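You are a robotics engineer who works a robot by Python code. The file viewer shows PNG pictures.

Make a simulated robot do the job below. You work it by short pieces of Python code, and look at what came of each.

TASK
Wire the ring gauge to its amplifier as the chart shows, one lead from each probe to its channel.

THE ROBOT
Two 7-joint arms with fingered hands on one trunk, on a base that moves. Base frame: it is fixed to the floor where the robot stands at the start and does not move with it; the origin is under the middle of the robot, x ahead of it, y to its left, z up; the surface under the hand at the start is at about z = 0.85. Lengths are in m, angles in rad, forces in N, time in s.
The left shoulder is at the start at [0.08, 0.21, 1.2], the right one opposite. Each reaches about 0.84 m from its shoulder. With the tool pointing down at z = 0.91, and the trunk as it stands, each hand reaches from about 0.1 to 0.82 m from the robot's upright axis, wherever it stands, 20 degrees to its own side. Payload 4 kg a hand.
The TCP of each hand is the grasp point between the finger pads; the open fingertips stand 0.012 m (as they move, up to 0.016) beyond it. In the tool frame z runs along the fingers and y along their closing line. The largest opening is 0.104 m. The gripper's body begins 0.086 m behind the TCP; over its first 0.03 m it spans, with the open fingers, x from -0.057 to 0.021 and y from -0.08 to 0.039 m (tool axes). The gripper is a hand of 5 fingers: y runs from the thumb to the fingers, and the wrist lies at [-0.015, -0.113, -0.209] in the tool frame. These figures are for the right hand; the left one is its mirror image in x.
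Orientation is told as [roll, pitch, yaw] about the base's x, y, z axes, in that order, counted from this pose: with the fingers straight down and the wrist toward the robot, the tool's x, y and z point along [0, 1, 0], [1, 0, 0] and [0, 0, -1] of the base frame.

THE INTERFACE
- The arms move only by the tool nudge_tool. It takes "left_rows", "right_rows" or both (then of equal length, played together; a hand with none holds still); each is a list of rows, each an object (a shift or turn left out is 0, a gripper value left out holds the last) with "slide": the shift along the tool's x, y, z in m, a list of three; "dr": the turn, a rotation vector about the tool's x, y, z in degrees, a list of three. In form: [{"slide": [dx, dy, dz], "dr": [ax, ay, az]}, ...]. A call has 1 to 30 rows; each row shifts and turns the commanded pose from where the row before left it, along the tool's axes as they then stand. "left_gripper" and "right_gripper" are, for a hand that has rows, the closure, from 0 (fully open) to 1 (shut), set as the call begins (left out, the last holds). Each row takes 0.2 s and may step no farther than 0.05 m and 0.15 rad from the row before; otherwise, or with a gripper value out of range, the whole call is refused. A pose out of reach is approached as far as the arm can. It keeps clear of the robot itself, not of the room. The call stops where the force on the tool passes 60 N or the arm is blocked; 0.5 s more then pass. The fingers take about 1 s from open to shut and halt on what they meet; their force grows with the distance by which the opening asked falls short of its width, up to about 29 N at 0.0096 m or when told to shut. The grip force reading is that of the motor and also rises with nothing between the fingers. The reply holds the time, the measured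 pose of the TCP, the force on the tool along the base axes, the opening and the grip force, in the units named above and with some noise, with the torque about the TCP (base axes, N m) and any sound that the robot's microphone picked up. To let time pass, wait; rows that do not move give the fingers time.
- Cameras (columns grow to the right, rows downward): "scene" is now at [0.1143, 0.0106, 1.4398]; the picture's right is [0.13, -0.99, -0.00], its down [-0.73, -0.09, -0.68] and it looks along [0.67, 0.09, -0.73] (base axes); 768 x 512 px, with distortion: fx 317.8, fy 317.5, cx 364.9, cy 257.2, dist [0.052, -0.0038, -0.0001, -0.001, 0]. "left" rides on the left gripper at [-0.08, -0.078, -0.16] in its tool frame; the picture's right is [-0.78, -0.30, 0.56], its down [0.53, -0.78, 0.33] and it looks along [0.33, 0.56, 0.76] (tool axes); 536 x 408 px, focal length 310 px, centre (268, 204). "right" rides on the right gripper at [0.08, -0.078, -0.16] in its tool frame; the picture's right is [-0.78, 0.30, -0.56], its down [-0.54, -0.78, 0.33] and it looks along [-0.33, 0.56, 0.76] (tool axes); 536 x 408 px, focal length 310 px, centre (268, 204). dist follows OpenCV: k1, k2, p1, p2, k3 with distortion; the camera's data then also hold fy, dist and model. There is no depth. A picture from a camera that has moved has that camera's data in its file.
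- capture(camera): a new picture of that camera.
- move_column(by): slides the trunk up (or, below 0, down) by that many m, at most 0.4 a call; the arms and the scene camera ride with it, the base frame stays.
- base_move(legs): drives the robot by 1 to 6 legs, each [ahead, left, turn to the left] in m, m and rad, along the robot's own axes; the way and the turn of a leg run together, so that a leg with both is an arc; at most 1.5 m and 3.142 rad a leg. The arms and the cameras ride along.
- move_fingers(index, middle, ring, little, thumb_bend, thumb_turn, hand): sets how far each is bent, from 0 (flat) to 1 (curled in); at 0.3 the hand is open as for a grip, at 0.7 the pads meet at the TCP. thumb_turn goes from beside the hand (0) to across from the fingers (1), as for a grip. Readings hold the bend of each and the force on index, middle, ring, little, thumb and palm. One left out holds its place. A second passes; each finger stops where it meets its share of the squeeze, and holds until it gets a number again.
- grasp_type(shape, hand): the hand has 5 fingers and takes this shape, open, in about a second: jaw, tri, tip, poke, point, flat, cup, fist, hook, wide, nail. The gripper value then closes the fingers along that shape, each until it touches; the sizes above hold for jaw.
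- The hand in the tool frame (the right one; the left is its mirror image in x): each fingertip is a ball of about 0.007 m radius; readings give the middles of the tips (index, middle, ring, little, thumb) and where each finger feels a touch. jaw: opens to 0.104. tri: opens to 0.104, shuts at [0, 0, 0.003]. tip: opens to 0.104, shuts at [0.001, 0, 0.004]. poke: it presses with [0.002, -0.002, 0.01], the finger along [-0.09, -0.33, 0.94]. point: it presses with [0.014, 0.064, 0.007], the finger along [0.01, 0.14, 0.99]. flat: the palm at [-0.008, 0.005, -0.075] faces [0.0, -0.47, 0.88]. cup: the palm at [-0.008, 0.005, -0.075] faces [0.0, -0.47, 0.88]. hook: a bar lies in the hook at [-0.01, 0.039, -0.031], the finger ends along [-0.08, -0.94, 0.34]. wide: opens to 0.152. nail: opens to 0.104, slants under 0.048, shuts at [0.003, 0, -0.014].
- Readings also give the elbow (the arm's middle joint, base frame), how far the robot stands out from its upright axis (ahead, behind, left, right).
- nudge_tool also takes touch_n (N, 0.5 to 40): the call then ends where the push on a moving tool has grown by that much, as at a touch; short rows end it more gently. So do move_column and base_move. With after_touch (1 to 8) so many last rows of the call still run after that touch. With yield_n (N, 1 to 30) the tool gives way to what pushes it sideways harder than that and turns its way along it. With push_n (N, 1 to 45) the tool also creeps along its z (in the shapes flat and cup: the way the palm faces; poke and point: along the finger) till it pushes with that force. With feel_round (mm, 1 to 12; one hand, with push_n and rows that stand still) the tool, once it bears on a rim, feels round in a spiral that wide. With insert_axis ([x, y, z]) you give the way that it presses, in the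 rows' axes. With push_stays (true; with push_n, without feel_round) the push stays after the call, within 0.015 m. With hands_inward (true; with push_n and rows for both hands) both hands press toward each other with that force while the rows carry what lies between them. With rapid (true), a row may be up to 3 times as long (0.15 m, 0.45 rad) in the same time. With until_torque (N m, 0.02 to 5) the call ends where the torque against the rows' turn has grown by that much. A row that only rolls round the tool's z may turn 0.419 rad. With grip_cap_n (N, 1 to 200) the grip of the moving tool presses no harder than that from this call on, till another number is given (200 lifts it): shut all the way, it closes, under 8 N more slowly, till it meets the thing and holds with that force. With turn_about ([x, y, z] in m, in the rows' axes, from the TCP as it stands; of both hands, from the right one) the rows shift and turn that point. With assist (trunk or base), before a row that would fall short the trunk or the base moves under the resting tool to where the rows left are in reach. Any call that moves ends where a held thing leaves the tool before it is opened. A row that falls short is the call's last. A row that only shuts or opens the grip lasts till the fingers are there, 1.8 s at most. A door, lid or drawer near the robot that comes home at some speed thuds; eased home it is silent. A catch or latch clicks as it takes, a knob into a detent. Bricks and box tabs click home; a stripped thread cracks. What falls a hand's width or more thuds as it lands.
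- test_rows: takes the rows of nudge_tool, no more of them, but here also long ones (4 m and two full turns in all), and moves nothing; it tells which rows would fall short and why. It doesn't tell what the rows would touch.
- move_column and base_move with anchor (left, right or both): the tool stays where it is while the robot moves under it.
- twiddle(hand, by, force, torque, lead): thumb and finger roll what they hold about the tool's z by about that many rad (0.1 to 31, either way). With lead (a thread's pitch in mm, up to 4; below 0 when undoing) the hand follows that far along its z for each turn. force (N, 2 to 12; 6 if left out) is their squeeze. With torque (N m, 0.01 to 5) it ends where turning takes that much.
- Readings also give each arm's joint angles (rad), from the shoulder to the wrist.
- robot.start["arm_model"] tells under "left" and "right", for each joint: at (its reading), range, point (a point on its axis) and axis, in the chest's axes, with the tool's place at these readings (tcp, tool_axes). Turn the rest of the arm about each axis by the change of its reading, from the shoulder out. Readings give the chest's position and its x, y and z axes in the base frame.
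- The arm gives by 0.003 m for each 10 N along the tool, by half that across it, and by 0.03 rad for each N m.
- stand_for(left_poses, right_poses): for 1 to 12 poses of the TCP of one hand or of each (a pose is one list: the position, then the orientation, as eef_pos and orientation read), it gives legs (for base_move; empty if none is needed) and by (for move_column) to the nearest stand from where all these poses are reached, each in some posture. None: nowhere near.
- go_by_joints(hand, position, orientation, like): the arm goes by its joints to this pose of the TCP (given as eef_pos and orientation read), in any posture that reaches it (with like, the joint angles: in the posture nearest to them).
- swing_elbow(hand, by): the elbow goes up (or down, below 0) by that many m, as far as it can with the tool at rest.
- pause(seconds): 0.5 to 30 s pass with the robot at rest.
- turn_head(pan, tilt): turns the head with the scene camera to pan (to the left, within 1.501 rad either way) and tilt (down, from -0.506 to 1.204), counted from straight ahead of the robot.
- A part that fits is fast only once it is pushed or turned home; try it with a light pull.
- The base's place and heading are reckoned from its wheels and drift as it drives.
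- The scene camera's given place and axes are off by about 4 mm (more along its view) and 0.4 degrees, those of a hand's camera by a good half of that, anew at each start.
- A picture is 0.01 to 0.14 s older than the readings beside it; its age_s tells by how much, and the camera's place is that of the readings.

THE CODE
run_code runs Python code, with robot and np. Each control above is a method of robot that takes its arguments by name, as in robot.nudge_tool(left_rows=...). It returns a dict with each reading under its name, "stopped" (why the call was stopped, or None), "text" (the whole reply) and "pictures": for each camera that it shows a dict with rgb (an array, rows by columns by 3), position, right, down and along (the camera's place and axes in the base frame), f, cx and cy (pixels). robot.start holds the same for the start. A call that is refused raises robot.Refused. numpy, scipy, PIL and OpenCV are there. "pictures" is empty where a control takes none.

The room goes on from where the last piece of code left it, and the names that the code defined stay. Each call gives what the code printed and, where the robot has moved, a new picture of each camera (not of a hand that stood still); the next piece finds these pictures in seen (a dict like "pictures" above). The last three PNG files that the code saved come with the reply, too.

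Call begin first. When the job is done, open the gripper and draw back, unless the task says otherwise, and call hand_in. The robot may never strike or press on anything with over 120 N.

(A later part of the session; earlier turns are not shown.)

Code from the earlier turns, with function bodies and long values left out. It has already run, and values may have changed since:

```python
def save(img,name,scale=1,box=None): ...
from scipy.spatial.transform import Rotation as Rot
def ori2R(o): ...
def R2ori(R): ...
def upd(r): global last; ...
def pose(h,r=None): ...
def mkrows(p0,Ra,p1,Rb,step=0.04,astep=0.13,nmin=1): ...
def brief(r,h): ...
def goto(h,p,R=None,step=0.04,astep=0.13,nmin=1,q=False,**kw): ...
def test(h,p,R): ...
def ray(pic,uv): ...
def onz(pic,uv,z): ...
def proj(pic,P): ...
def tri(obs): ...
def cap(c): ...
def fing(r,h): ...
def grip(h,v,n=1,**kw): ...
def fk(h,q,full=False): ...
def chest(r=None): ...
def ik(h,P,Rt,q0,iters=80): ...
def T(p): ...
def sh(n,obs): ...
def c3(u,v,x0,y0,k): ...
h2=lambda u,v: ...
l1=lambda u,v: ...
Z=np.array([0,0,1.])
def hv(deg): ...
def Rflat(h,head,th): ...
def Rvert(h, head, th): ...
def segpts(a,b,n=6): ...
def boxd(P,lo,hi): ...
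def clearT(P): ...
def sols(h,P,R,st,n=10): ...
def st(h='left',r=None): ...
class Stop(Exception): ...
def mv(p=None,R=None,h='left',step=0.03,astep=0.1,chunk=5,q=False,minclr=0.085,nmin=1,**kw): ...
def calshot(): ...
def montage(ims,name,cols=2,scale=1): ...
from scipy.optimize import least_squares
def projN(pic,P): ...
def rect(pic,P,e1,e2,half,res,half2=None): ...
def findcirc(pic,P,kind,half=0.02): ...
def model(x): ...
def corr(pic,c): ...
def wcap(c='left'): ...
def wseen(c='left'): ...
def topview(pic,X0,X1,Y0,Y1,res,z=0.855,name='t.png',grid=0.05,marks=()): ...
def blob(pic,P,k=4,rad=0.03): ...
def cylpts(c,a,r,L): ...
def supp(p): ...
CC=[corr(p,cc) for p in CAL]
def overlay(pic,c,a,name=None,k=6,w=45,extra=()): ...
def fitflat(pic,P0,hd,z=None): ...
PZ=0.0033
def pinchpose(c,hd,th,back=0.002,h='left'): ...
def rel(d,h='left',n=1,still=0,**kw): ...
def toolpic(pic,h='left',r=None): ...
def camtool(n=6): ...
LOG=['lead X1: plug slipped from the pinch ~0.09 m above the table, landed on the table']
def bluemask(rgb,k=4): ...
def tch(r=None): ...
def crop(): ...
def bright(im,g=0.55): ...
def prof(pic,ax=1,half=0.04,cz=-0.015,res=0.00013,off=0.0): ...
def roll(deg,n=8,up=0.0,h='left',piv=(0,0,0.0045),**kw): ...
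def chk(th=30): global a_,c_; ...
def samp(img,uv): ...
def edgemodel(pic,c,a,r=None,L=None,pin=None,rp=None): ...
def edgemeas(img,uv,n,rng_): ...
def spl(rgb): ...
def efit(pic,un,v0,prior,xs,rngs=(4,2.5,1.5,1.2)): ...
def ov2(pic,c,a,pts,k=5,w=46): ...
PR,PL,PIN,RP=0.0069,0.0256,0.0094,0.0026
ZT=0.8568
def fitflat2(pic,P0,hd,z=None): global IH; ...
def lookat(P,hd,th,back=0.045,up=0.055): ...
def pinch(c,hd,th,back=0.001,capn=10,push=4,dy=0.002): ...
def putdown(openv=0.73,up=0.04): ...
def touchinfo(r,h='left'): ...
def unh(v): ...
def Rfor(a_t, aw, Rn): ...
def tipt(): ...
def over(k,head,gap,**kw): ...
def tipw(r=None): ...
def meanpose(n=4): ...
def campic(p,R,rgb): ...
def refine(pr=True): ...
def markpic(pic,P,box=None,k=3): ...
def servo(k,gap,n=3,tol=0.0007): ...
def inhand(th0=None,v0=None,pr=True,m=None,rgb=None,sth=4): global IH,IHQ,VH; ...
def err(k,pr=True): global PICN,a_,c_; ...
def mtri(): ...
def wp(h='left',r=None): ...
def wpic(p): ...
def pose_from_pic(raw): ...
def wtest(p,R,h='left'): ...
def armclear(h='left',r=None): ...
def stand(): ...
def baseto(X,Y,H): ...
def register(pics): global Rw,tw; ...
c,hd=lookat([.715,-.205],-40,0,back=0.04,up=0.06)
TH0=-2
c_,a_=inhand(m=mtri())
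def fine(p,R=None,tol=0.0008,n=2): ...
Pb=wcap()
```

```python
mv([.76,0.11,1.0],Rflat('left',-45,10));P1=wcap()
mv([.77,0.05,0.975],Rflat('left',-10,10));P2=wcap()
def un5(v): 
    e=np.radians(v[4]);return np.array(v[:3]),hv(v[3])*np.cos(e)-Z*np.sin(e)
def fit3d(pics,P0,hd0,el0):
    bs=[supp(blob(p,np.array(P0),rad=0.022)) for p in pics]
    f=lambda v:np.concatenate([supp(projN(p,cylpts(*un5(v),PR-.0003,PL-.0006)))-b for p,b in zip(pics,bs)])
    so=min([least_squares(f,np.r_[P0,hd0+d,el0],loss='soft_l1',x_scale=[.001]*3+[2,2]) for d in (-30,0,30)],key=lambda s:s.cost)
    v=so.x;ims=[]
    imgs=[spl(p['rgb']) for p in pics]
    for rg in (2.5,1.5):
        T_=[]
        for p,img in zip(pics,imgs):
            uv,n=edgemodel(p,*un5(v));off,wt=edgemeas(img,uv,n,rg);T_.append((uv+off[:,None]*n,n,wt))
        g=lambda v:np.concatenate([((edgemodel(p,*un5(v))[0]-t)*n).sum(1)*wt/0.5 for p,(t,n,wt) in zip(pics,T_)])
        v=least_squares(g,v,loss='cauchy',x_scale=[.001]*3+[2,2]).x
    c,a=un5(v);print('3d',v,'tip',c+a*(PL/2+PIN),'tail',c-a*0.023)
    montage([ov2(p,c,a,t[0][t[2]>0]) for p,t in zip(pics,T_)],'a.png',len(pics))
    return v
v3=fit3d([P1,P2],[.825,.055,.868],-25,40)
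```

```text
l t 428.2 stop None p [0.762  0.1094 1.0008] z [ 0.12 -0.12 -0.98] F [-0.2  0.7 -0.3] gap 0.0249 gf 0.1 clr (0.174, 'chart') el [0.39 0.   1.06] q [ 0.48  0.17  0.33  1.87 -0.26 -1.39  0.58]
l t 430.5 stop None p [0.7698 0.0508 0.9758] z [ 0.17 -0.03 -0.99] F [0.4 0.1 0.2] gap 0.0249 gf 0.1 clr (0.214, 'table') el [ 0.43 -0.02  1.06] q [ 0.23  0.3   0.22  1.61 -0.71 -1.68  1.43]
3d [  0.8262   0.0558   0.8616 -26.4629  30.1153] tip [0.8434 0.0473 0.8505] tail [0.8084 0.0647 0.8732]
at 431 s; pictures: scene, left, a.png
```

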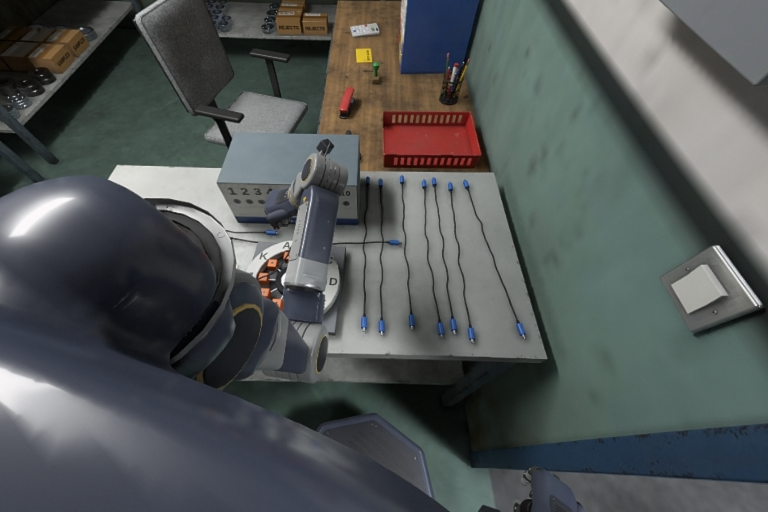

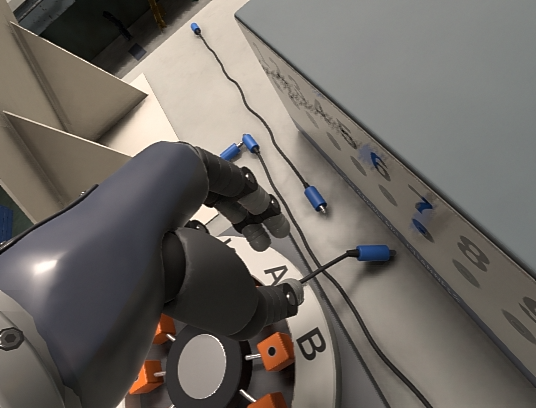

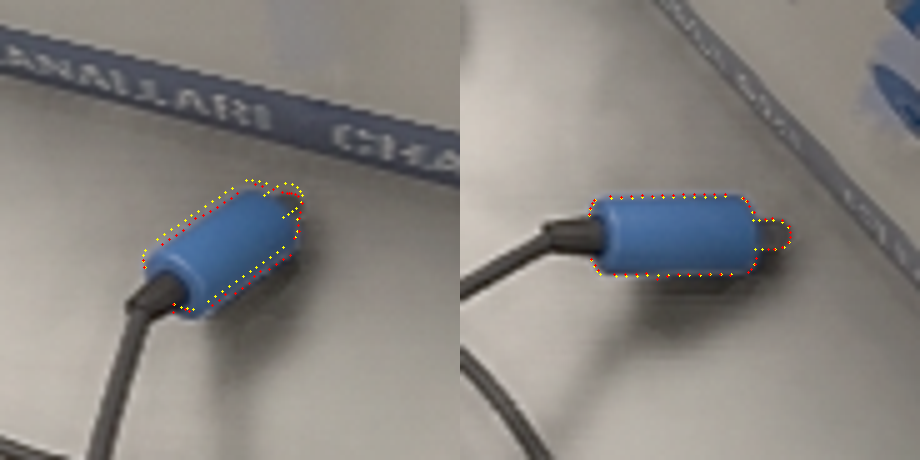

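```python
def pinch(c,hd,th,back=0.0,capn=10,push=5,dy=0.002,R=None):
    p,R0_=pinchpose(c,hd,th,back=back)
    if R is None: R=R0_
    else: p=c-hv(hd)*back-R[:,2]*PZ
    p=p+R[:,1]*dy
    mv(p+[0,0,.025],R,q=True);mv(p+[0,0,.010],R,q=True);fine(p+[0,0,.010],R)
    r=rel([0,0,-.015],n=6,touch_n=2.0)
    e=(wp()[0]-p);e[2]=0
    ax=(R.T@-Z).tolist()
    r=upd(robot.nudge_tool(left_rows=[{}]*3,push_n=push,insert_axis=ax));touchinfo(r);print('  off',e)
    r=grip('left',1.0,n=3,grip_cap_n=capn,push_n=push,insert_axis=ax);touchinfo(r)
    return r
def tripick(P,hd,back=0.0,s=1,capn=14,show='a.png'):
    global c_,a_,TH0,c,hdp
    R=Rflat('left',hd if s>0 else hd+180,0);i=-R[:,0]
    mv(np.array([P[0],P[1],ZT])-i*0.04+Z*0.06+R[:,1]*0.008,R,q=True)
    c,hdp=fitflat2(wcap(),P,hd);im0=IH
    R=Rflat('left',hdp if s>0 else hdp+180,0)
    pinch(c,hdp,0,back=back,R=R)
    r=rel([0,0,.014],n=3,still=1);r=grip('left',1.0,n=3,grip_cap_n=capn);tch()
    if s>0:
        TH0=0.01;c_,a_=inhand(m=mtri());montage([im0,IH],show,2,0.7)
    else: save(bright(crop()),show,4)
mv([.75,-.10,.99],Rflat('left',-70,5))
tripick([.785,-.2055],-90,back=-0.001)
```

```text
l t 434.7 stop None p [ 0.7487 -0.1011  0.9888] z [ 0.04 -0.09 -1.  ] F [0.1 1.1 0.1] gap 0.0249 gf 0.0 clr (0.221, 'table') el [ 0.39 -0.    1.05] q [ 0.12  0.17  0.07  1.84 -0.38 -1.46  0.73]
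flat [ 0.7877 -0.2067  0.8568] hd -92.9 (49, 0.19)
  pp [ 0.7901 -0.2056  0.8594] F [-0.2  0.6  3.8] ff [0.1, 0.1, 0.1, 0.1, 4.9, 0.0] touch [(4, [-0.0045, -0.024, 0.0116])] 
  off [0.0006 0.0026 0.    ]
  pp [ 0.7899 -0.2061  0.8586] F [-0.9  0.1  3.9] ff [3.9, 4.8, 0.0, 0.1, 11.9, 0.0] touch [(0, [-0.0084, 0.0059, 0.0038]), (1, [0.0093, 0.0045, 0.0034]), (4, [0.0, -0.0101, 0.0059])] 
  t 444.7 gap 0.0074 ff [5.2, 7.9, 0.0, 0.0, 12.7, 0.1] touch [(0, [-0.0088, 0.0055, 0.0051]), (1, [0.0079, 0.0056, 0.0045]), (4, [0.0006, -0.0082, 0.0041])] tips [-0.0087, 0.0104, 0.0044] [0.001, -0.0127, 0.0024] F [ 0.2  0.3 -0. ]
inhand c [-0.0003 -0.0028  0.0053] th -3.9 ay -0.5 k 1.008 ahead 0.0013 lat [-0.     -0.0019  0.0009] (40, 0.08) tip [-0.0225 -0.003   0.0038]
at 445 s; pictures: scene, left, a.png
```

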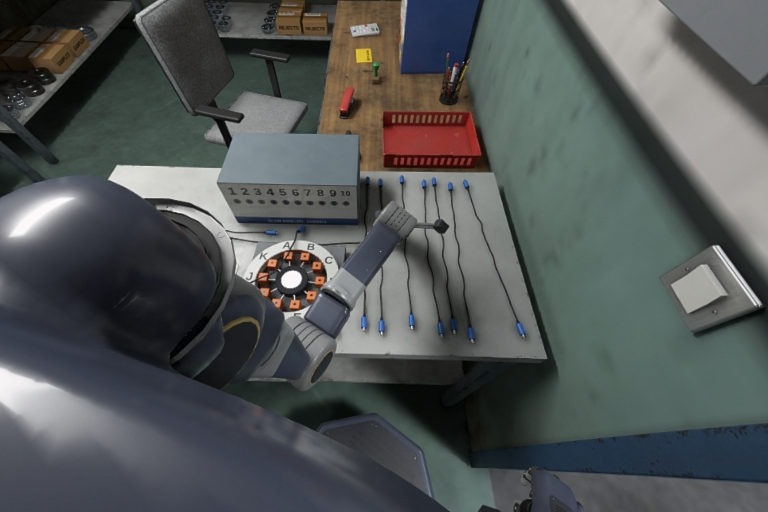

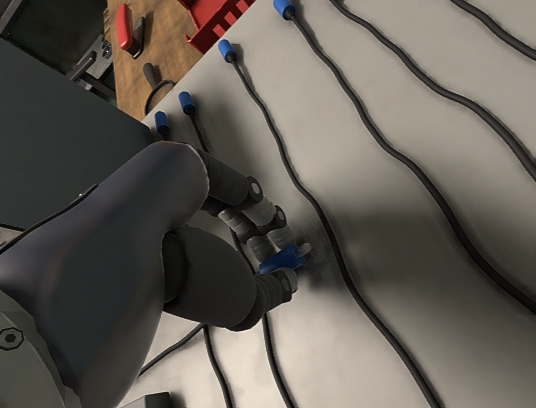

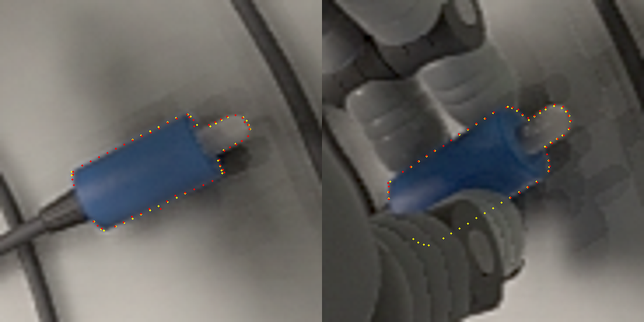

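```python
def sceneview(name='s.png',box=(190,130,560,380),k=3):
    save(cap('scene')['rgb'],name,k,box)
mv([.80,-.26,.905],Rflat('left',-90,10),step=0.02,q=True)
mv([.80,-.43,.905],Rflat('left',-90,25),step=0.02);tch()
mv([.64,-.45,.915],Rflat('left',-110,25),step=0.02);tch()
sceneview('a.png')
mv([.50,-.44,.925],Rflat('left',-125,20),step=0.02);tch()
```

```text
l t 448.7 stop None p [ 0.7971 -0.4282  0.9064] z [ 0.   -0.42 -0.91] F [-0.9 -0.1 -0.6] gap 0.0083 gf 14.5 clr (0.228, 'wall') el [ 0.48 -0.11  1.1 ] q [-0.21  0.66 -0.02  0.81 -0.3  -0.75  1.1 ]
  t 448.7 gap 0.0083 ff [6.1, 7.1, 0.1, 0.0, 13.0, 0.1] touch [(0, [-0.0093, 0.0064, 0.0037]), (1, [0.0076, 0.0042, 0.0054]), (4, [0.0008, -0.0083, 0.0044])] tips [-0.0093, 0.0102, 0.0027] [0.0003, -0.0138, 0.0031] F [-0.9 -0.1 -0.6]
l t 451.3 stop None p [ 0.6394 -0.45    0.9141] z [-0.15 -0.39 -0.91] F [-0.3 -0.1 -0.7] gap 0.0088 gf 13.8 clr (0.221, 'table') el [ 0.42 -0.06  1.06] q [-0.33  0.36 -0.12  1.26 -0.12 -0.88  0.89]
  t 451.3 gap 0.0088 ff [6.1, 7.2, 0.0, 0.0, 13.4, 0.0] touch [(0, [-0.0101, 0.0055, 0.0035]), (1, [0.0091, 0.0054, 0.0038]), (4, [0.0001, -0.0088, 0.0036])] tips [-0.0085, 0.0107, 0.0029] [0.0003, -0.0138, 0.0031] F [-0.3 -0.1 -0.7]
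l t 454.1 stop None p [ 0.5006 -0.4383  0.9268] z [-0.19 -0.28 -0.94] F [-0.1  0.4 -0.2] gap 0.0079 gf 14.1 clr (0.225, 'table') el [ 0.38 -0.02  1.05] q [-0.48  0.19 -0.24  1.54 -0.18 -1.03  0.87]
  t 454.1 gap 0.0079 ff [5.5, 7.5, 0.1, 0.0, 12.8, 0.0] touch [(0, [-0.0081, 0.0063, 0.0032]), (1, [0.0089, 0.0054, 0.0054]), (4, [0.0011, -0.0075, 0.0036])] tips [-0.0085, 0.0107, 0.0029] [0.0014, -0.0128, 0.0032] F [-0.1  0.4 -0.2]
at 454 s; pictures: scene, left, a.png
```

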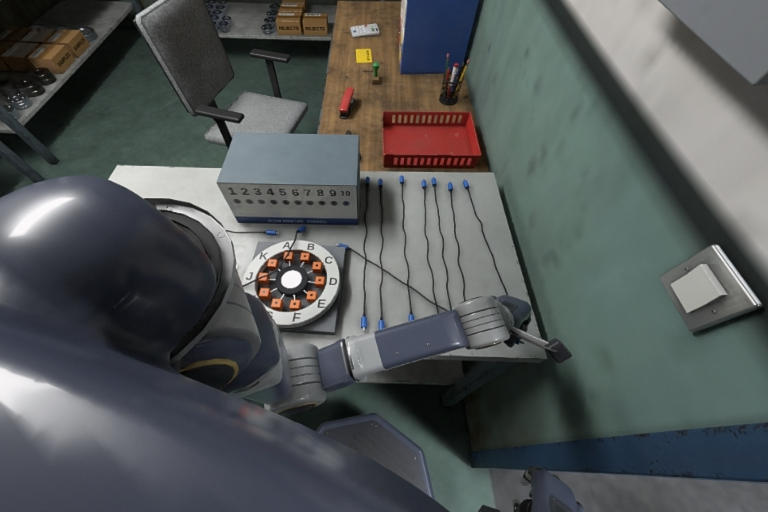

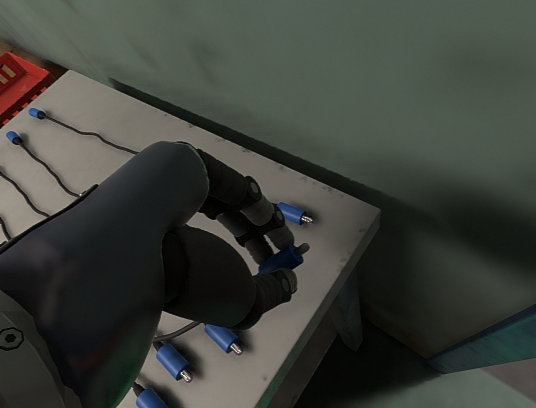

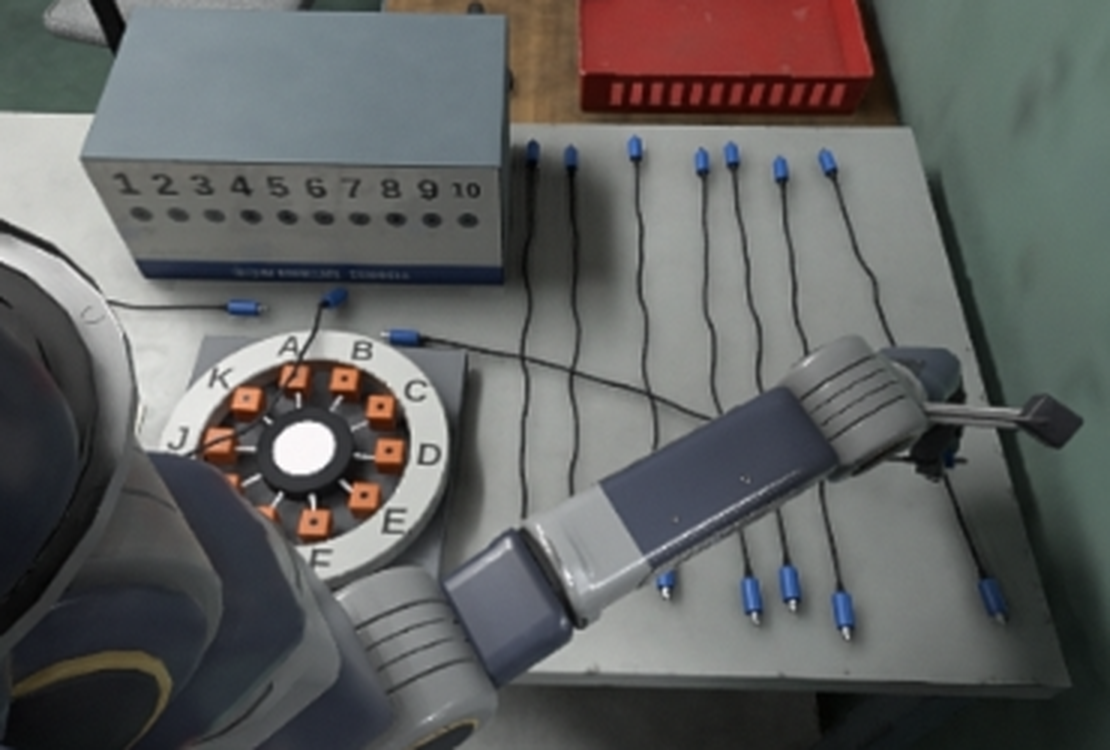

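```python
mv([.44,-.45,.93],step=0.015,q=True);sceneview('a.png')
mv([.39,-.44,.94],Rflat('left',-125,10),step=0.015);tch();sceneview('b.png')
```

```text
l t 457.0 stop None p [ 0.39   -0.44    0.9397] z [-0.1  -0.15 -0.98] F [ 0.1  0.2 -0.2] gap 0.0074 gf 14.3 clr (0.223, 'wall') el [ 0.38 -0.04  1.06] q [-0.75  0.27 -0.4   1.54 -0.42 -1.37  1.2 ]
  t 457.0 gap 0.0074 ff [4.5, 8.6, 0.0, 0.0, 12.7, 0.0] touch [(0, [-0.008, 0.0065, 0.0044]), (1, [0.0087, 0.0053, 0.0049]), (4, [0.0024, -0.0079, 0.0041])] tips [-0.0079, 0.0106, 0.0037] [0.0014, -0.0128, 0.0032] F [ 0.1  0.2 -0.2]
at 457 s; pictures: scene, left, a.png, b.png
```

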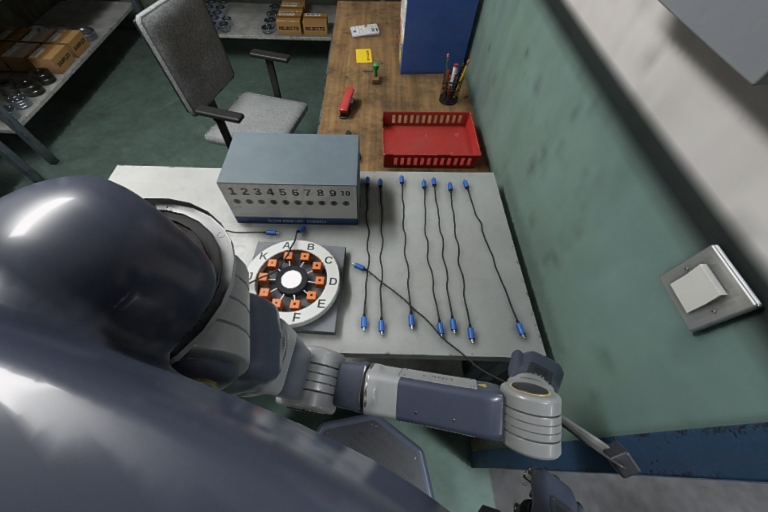

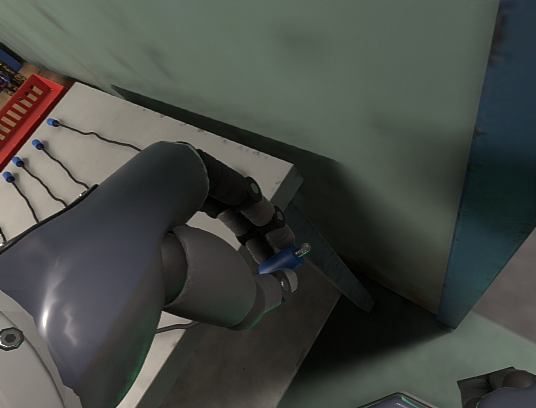

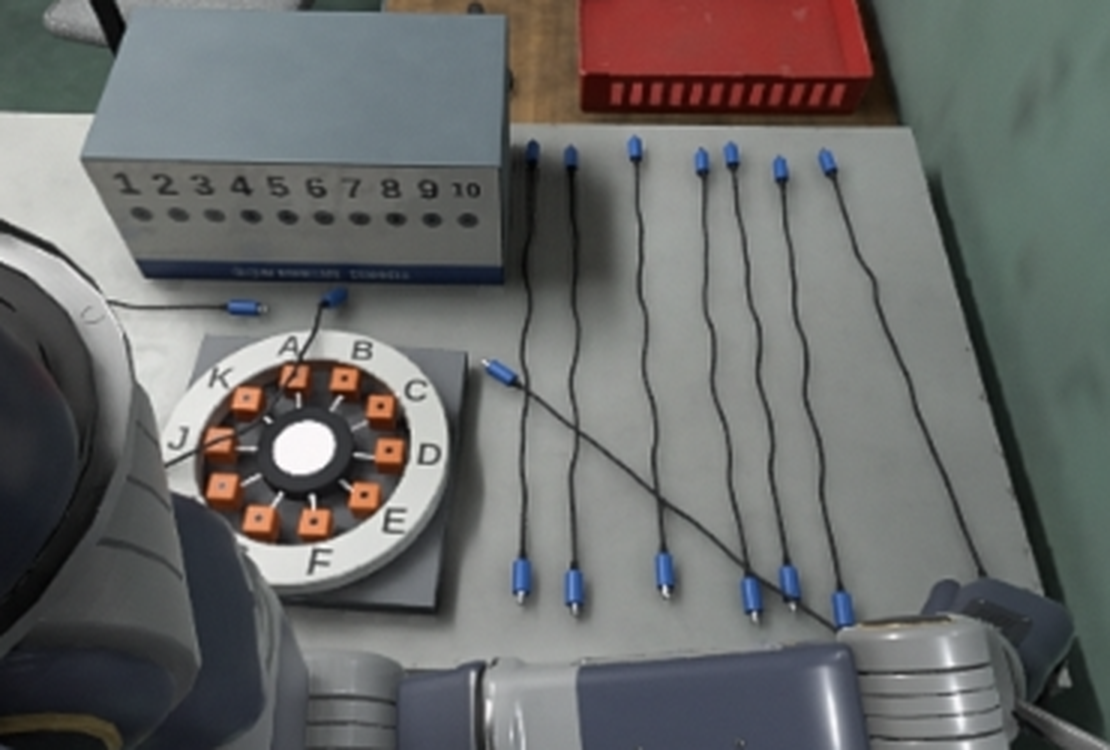

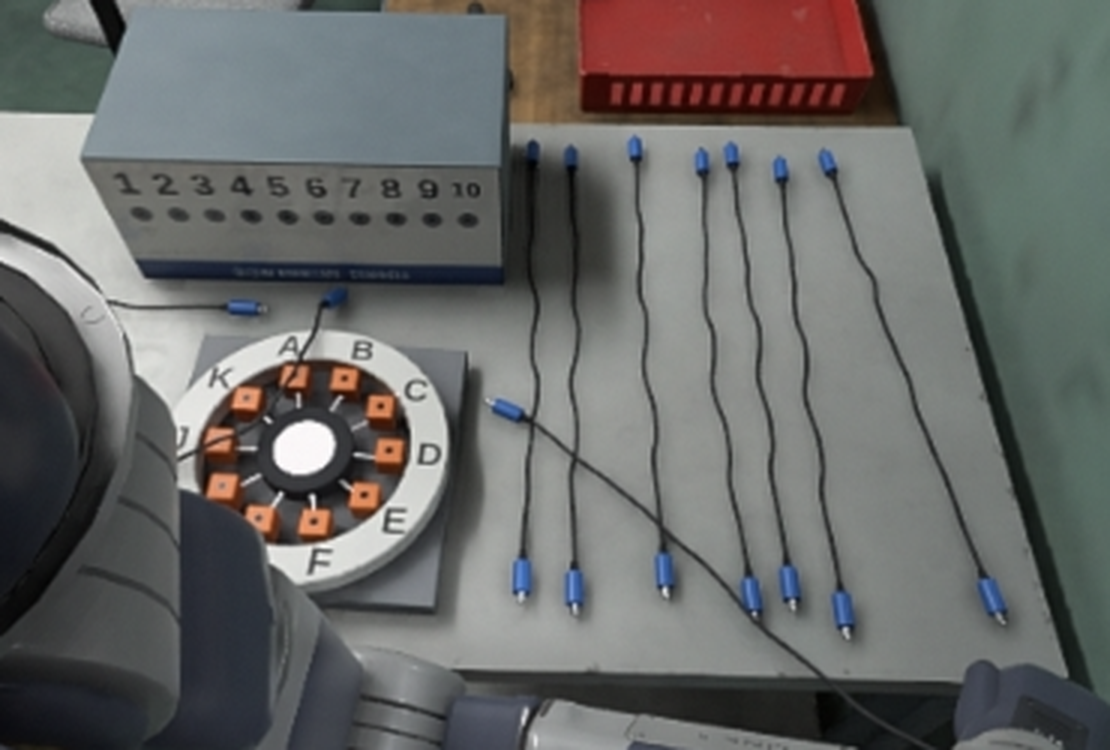

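```python
mv([.55,-.36,.95],Rflat('left',-110,5),step=0.025,q=True)
mv([.74,-.22,1.0],Rflat('left',-90,0),step=0.025,q=True)
mv([.80,-.125,1.05],Rflat('left',-90,0),step=0.02);tch()
P1=wcap()
for z in (1.008,):
    topview(P1,.82,.98,-.16,-.02,0.0002,z=z,name='a.png',grid=0.02)
montage([markpic(CC[i],[np.array([.8515,-.1045,1.008])],box=tuple(int(x) for x in np.r_[projN(CC[i],np.array([.8515,-.1045,1.008]))-30,projN(CC[i],np.array([.8515,-.1045,1.008])).astype(int)+30].astype(int)),k=6)[:354,:354] for i in (1,4,9)],'b.png',3)
```

```text
l t 465.7 stop None p [ 0.7998 -0.1233  1.0503] z [-0. -0. -1.] F [ 0.4 -0.5 -0.9] gap 0.0073 gf 13.9 clr (0.223, 'table') el [ 0.46 -0.04  1.07] q [ 0.12  0.46  0.16  1.73 -0.26 -1.55  0.24]
  t 465.7 gap 0.0073 ff [5.4, 7.6, 0.0, 0.1, 12.8, 0.1] touch [(0, [-0.0092, 0.0048, 0.0043]), (1, [0.0087, 0.0044, 0.0043]), (4, [0.0014, -0.008, 0.0036])] tips [-0.0088, 0.0103, 0.0046] [0.0014, -0.0128, 0.0032] F [ 0.4 -0.5 -0.9]
at 466 s; pictures: scene, left, a.png, b.png
```

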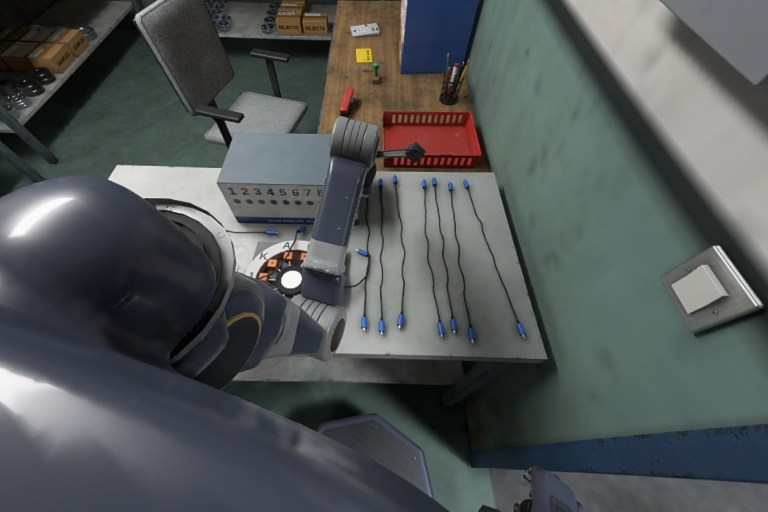

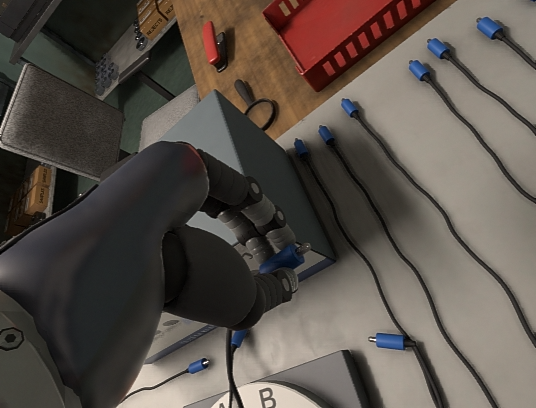

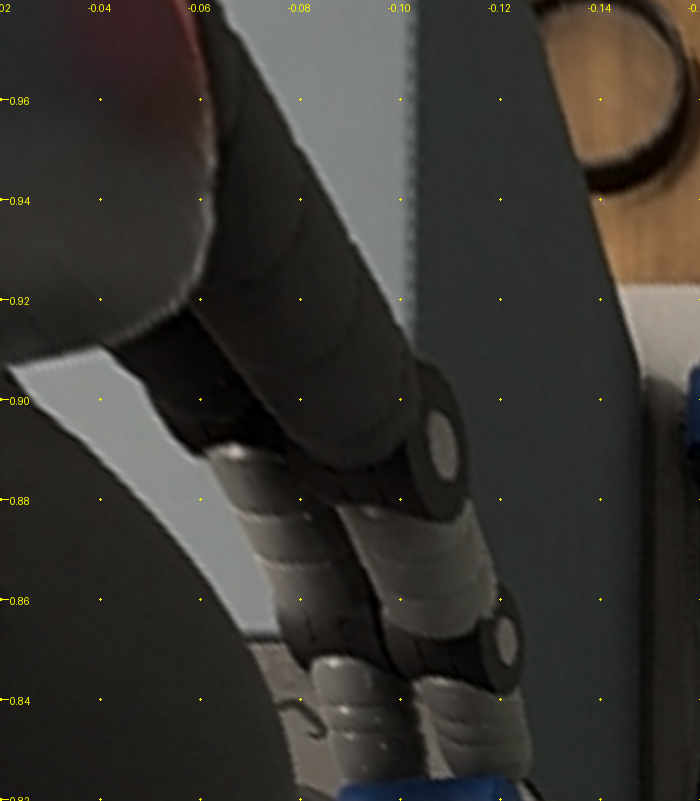

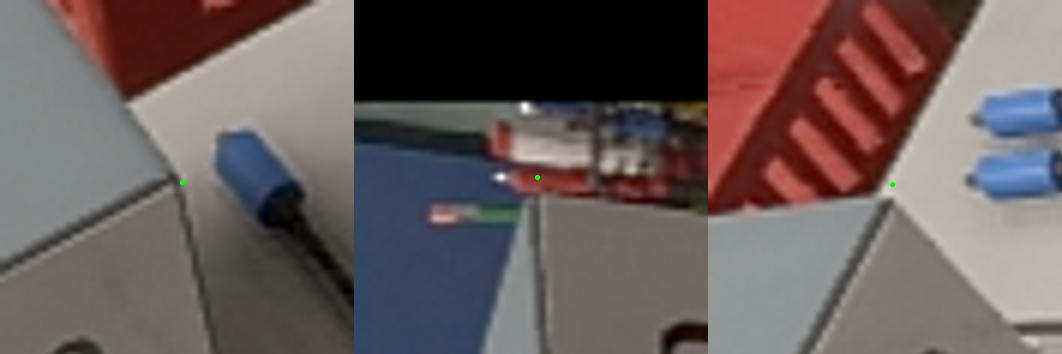

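```python
AY,AX,AZ=-0.1025,0.852,1.008
R=Rflat('left',-90,0)
mv([.872,AY-.0185,1.04],R,step=0.02,q=True);mv([.872,AY-.0185,1.022],R,q=True);fine(np.array([.872,AY-.0185,1.022]),R)
r=grip('left',1.0,n=4,grip_cap_n=6);touchinfo(r);ims=[bright(crop())]
for i in range(5):
    z=1.022-0.005*(i+1)
    pc,Rc=wp();r=upd(robot.nudge_tool(left_rows=mkrows(pc,Rc,[.872,AY-.0185,z],R,nmin=2)+[{}]*2));touchinfo(r);ims.append(bright(crop()))
    if abs(r['left_mean force'][2])>9 or r['stopped']: break
montage(ims,'a.png',3,4)
```

```text
pp [ 0.8722 -0.1207  1.0195] F [ 0.   0.1 -0.2] ff [2.5, 4.3, 0.0, 0.0, 6.8, 0.0] touch [(0, [-0.009, 0.0058, 0.0047]), (1, [0.0078, 0.004, 0.0043]), (4, [0.0001, -0.0076, 0.0042])] 
  pp [ 0.8728 -0.1213  1.0148] F [ 0.  -0.4  1.3] ff [2.2, 4.5, 0.1, 0.0, 6.3, 0.0] touch [(0, [-0.0096, 0.0063, 0.0042]), (1, [0.0087, 0.0053, 0.0036]), (4, [0.001, -0.0082, 0.0034])] 
  pp [ 0.8719 -0.1207  1.0099] F [ 0.4 -1.6  0.8] ff [0.0, 1.9, 0.0, 0.0, 2.2, 0.0] touch [(1, [0.0087, 0.0029, 0.0048]), (4, [0.0049, -0.0068, 0.0047])] 
  pp [ 0.8709 -0.1208  1.0017] F [-0.  -2.4  0.5] ff [0.1, 3.8, 0.1, 0.1, 4.5, 0.0] touch [(1, [0.0096, 0.0024, 0.0051]), (4, [0.0036, -0.0069, 0.0041])] 
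  pp [ 0.8727 -0.1214  0.9969] F [ 0.4 -2.   0. ] ff [0.1, 0.9, 0.0, 0.1, 1.7, 0.1] touch [(1, [0.0095, 0.0019, 0.0047]), (4, [0.0041, -0.0059, 0.0032])] 
  pp [ 0.8731 -0.1207  0.9938] F [ 0.2 -1.3 -0.2] ff [0.0, 0.0, 0.1, 0.0, 0.0, 0.0] touch []
at 476 s; pictures: scene, left, a.png
```

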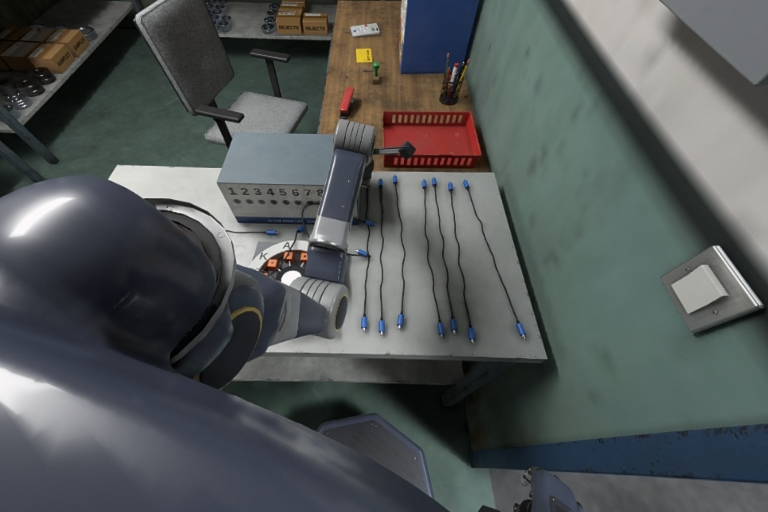

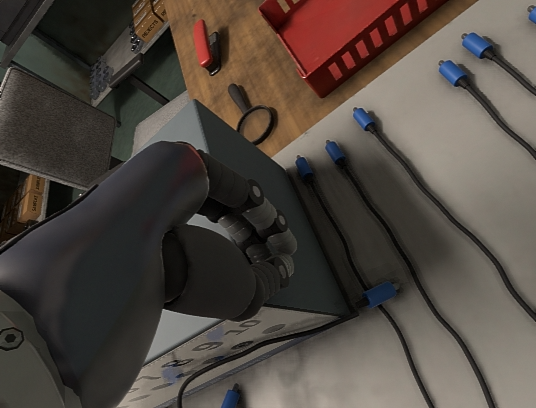

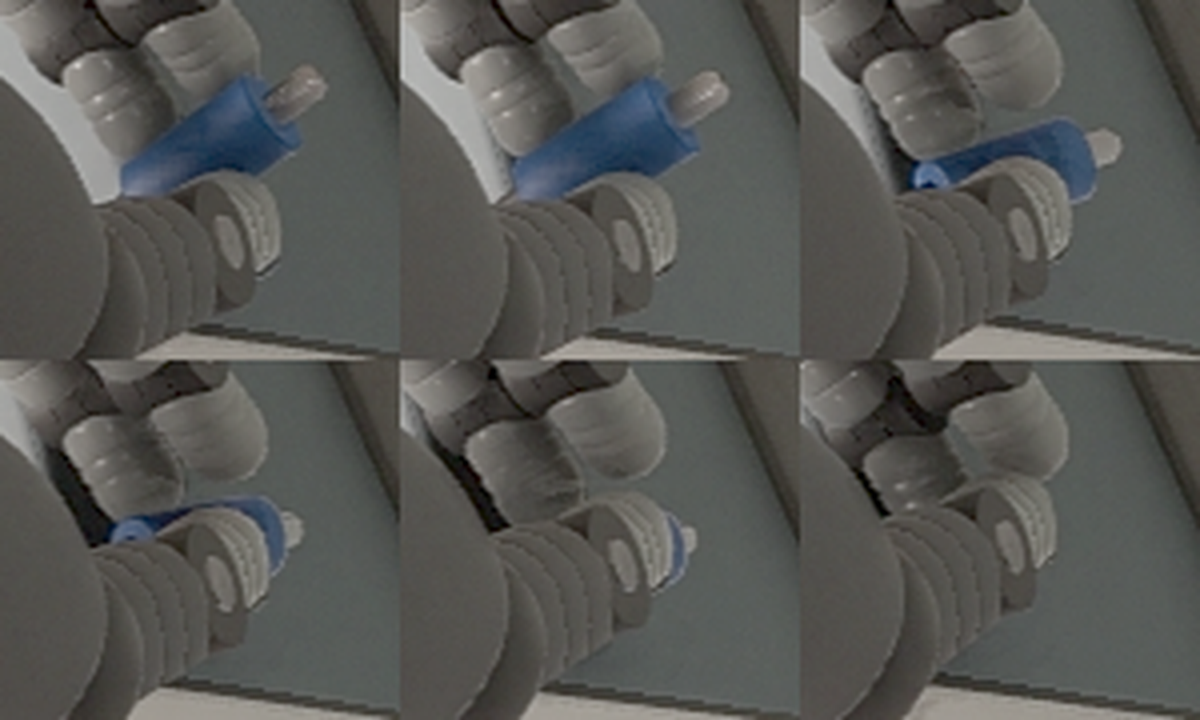

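```python
LOG.append('lead X2: slid out at the amplifier edge, fell ~0.15 m to the table')
rel([0,-.015,0]);rel([0,0,.05],n=2);grip('left',0.77,grip_cap_n=10)
mv([.70,-.02,1.07],Rflat('left',-75,5))
Pb=wcap();topview(Pb,.48,.92,-.42,0.15,0.0005,z=ZT,name='a.png');sceneview('b.png')
```

```text
l t 484.5 stop None p [ 0.7008 -0.0187  1.0711] z [ 0.02 -0.09 -1.  ] F [-0.3  0.4 -0.9] gap 0.0225 gf 0.1 clr (0.224, 'table') el [ 0.38 -0.    1.05] q [ 0.2   0.16  0.29  2.2  -0.19 -1.71  0.3 ]
at 484 s; pictures: scene, left, a.png, b.png
```

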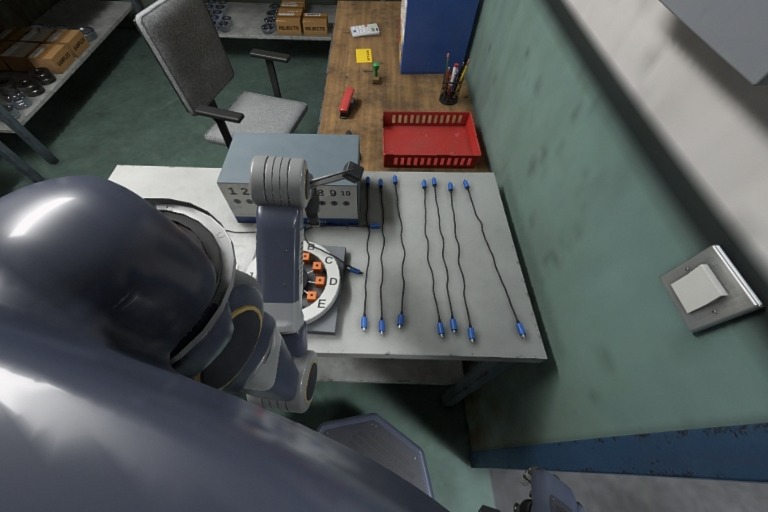

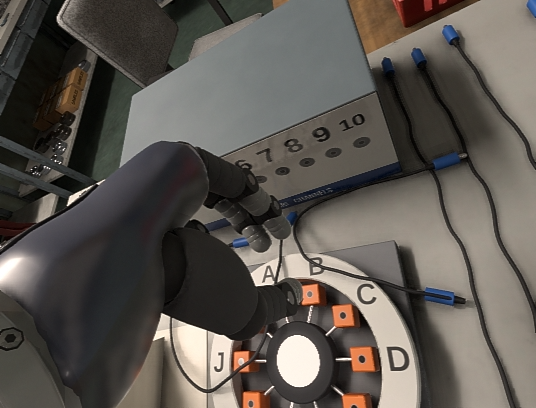

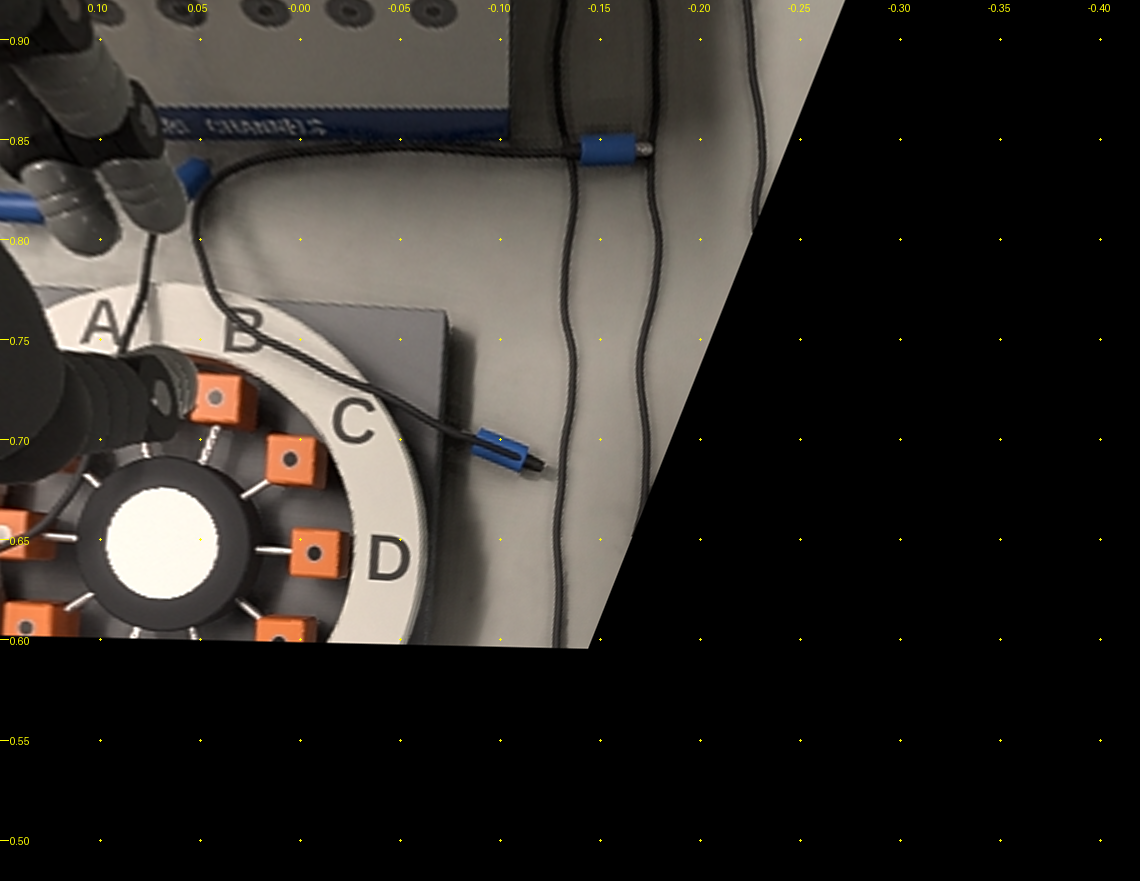

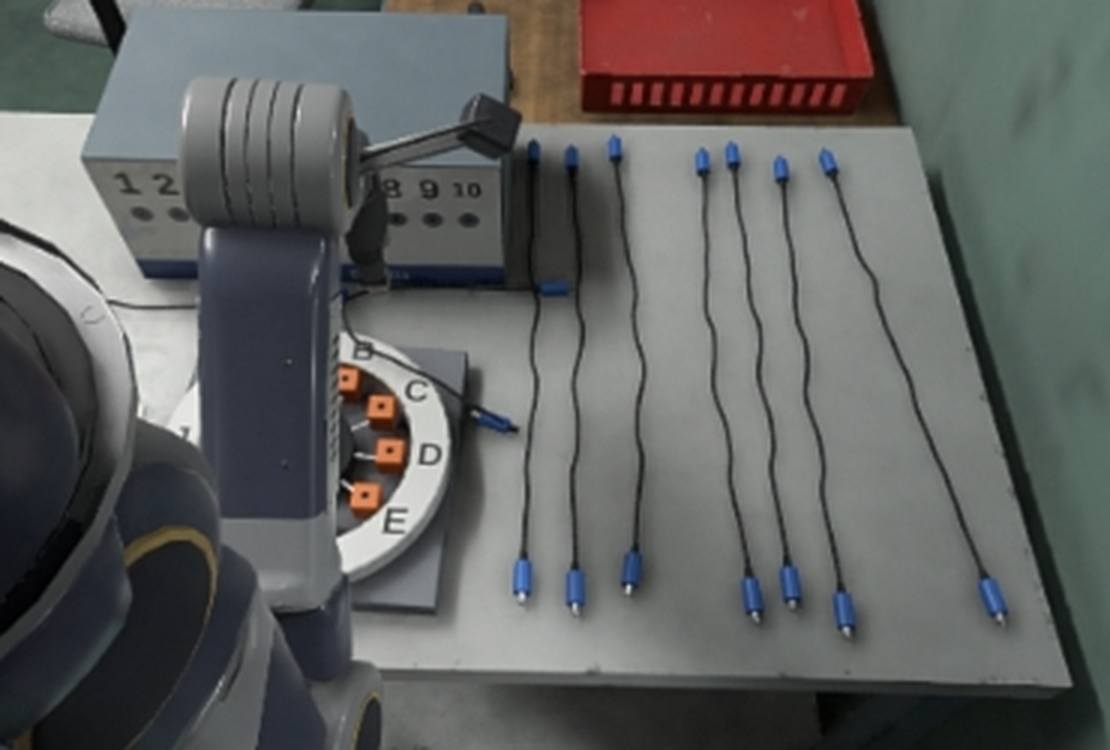

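```python
upd(robot.grasp_type(shape='tip',hand='left'));grip('left',0.77,n=2)
R=Rflat('left',-90,-25)
mv([.78,-.13,1.0],Rflat('left',-90,-10),q=True);mv([.80,-.145,.94],R)
c,hd=fitflat2(wcap(),[.845,-.154],-90);save(IH,'a.png')
print(wtest(c-R[:,2]*PZ,R))
```

```text
l t 491.4 stop None p [ 0.8022 -0.1445  0.939 ] z [ 0.    0.42 -0.91] F [-0.1  0.1  0.2] gap 0.0196 gf 0.1 clr (0.224, 'table') el [ 0.45 -0.05  1.07] q [-0.02  0.43  0.    1.29 -0.69 -1.38  0.48]
flat [ 0.8455 -0.1513  0.8568] hd -90.2 (48, 0.22)
every row is in reach
at 491 s; pictures: scene, left, a.png
```

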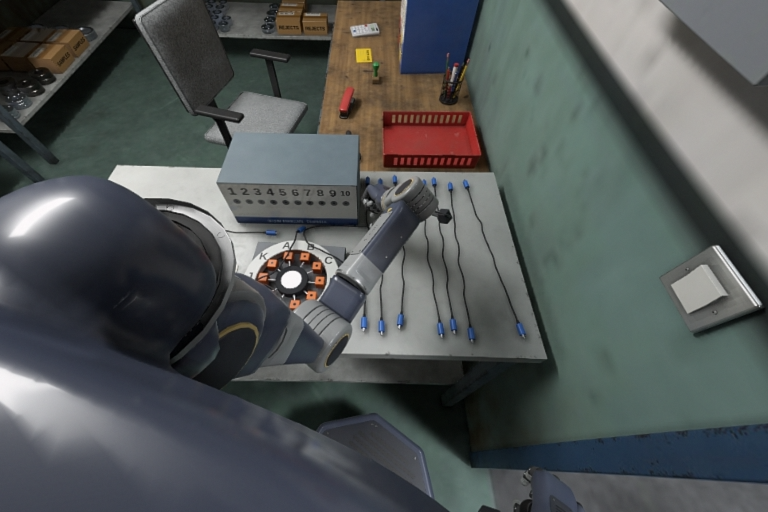

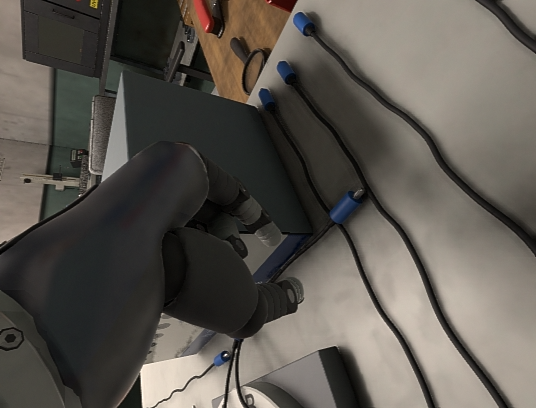

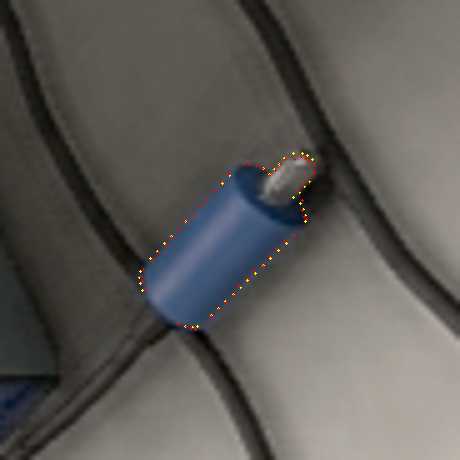

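```python
grip('left',0.73,n=2)
pinch(c,hd,0,back=-0.002,capn=7,push=4,dy=0.001,R=R)
rel([0,0,.003]);mv(wp()[0]+[-.085,-.001,0],step=0.012,chunk=30);tch()
grip('left',0.73,n=2);rel([0,0,.05],n=3)
upd(robot.grasp_type(shape='tri',hand='left'));grip('left',0.76,n=2)
c,hd=lookat([.76,-.152],-90,0,back=0.04,up=0.06)
topview(wcap(),.66,.86,-.26,-.06,0.0003,z=ZT,name='a.png',grid=0.02);
```

```text
pp [ 0.846  -0.154   0.8605] F [-0.5  0.2  3. ] ff [0.0, 0.0, 0.0, 0.1, 3.6, 0.0] touch [(4, [-0.003, -0.0268, 0.0117])] 
  off [-0.001   0.0005  0.    ]
  pp [ 0.8476 -0.1543  0.8603] F [0.6 0.5 4.1] ff [10.8, 0.1, 0.0, 0.0, 7.9, 0.0] touch [(0, [-0.0025, 0.0092, 0.0064]), (4, [0.0, -0.0069, 0.0053])] 
l t 501.8 stop None p [ 0.7589 -0.155   0.8652] z [ 0.    0.42 -0.91] F [-0.1  0.3  0. ] gap 0.0082 gf 2.6 clr (0.21, 'table') el [ 0.42 -0.03  1.06] q [-0.09  0.31 -0.03  1.19 -0.74 -1.28  0.7 ]
  t 501.8 gap 0.0082 ff [4.2, 0.0, 0.0, 0.0, 4.0, 0.1] touch [(0, [-0.0005, 0.0068, 0.0053]), (4, [0.0, -0.0064, 0.0044])] tips [-0.0008, 0.0122, 0.0042] [0.0, -0.0119, 0.0033] F [-0.1  0.3  0. ]
flat [ 0.7596 -0.1537  0.8568] hd -119.8 (45, 0.21)
at 509 s; pictures: scene, left, a.png
```

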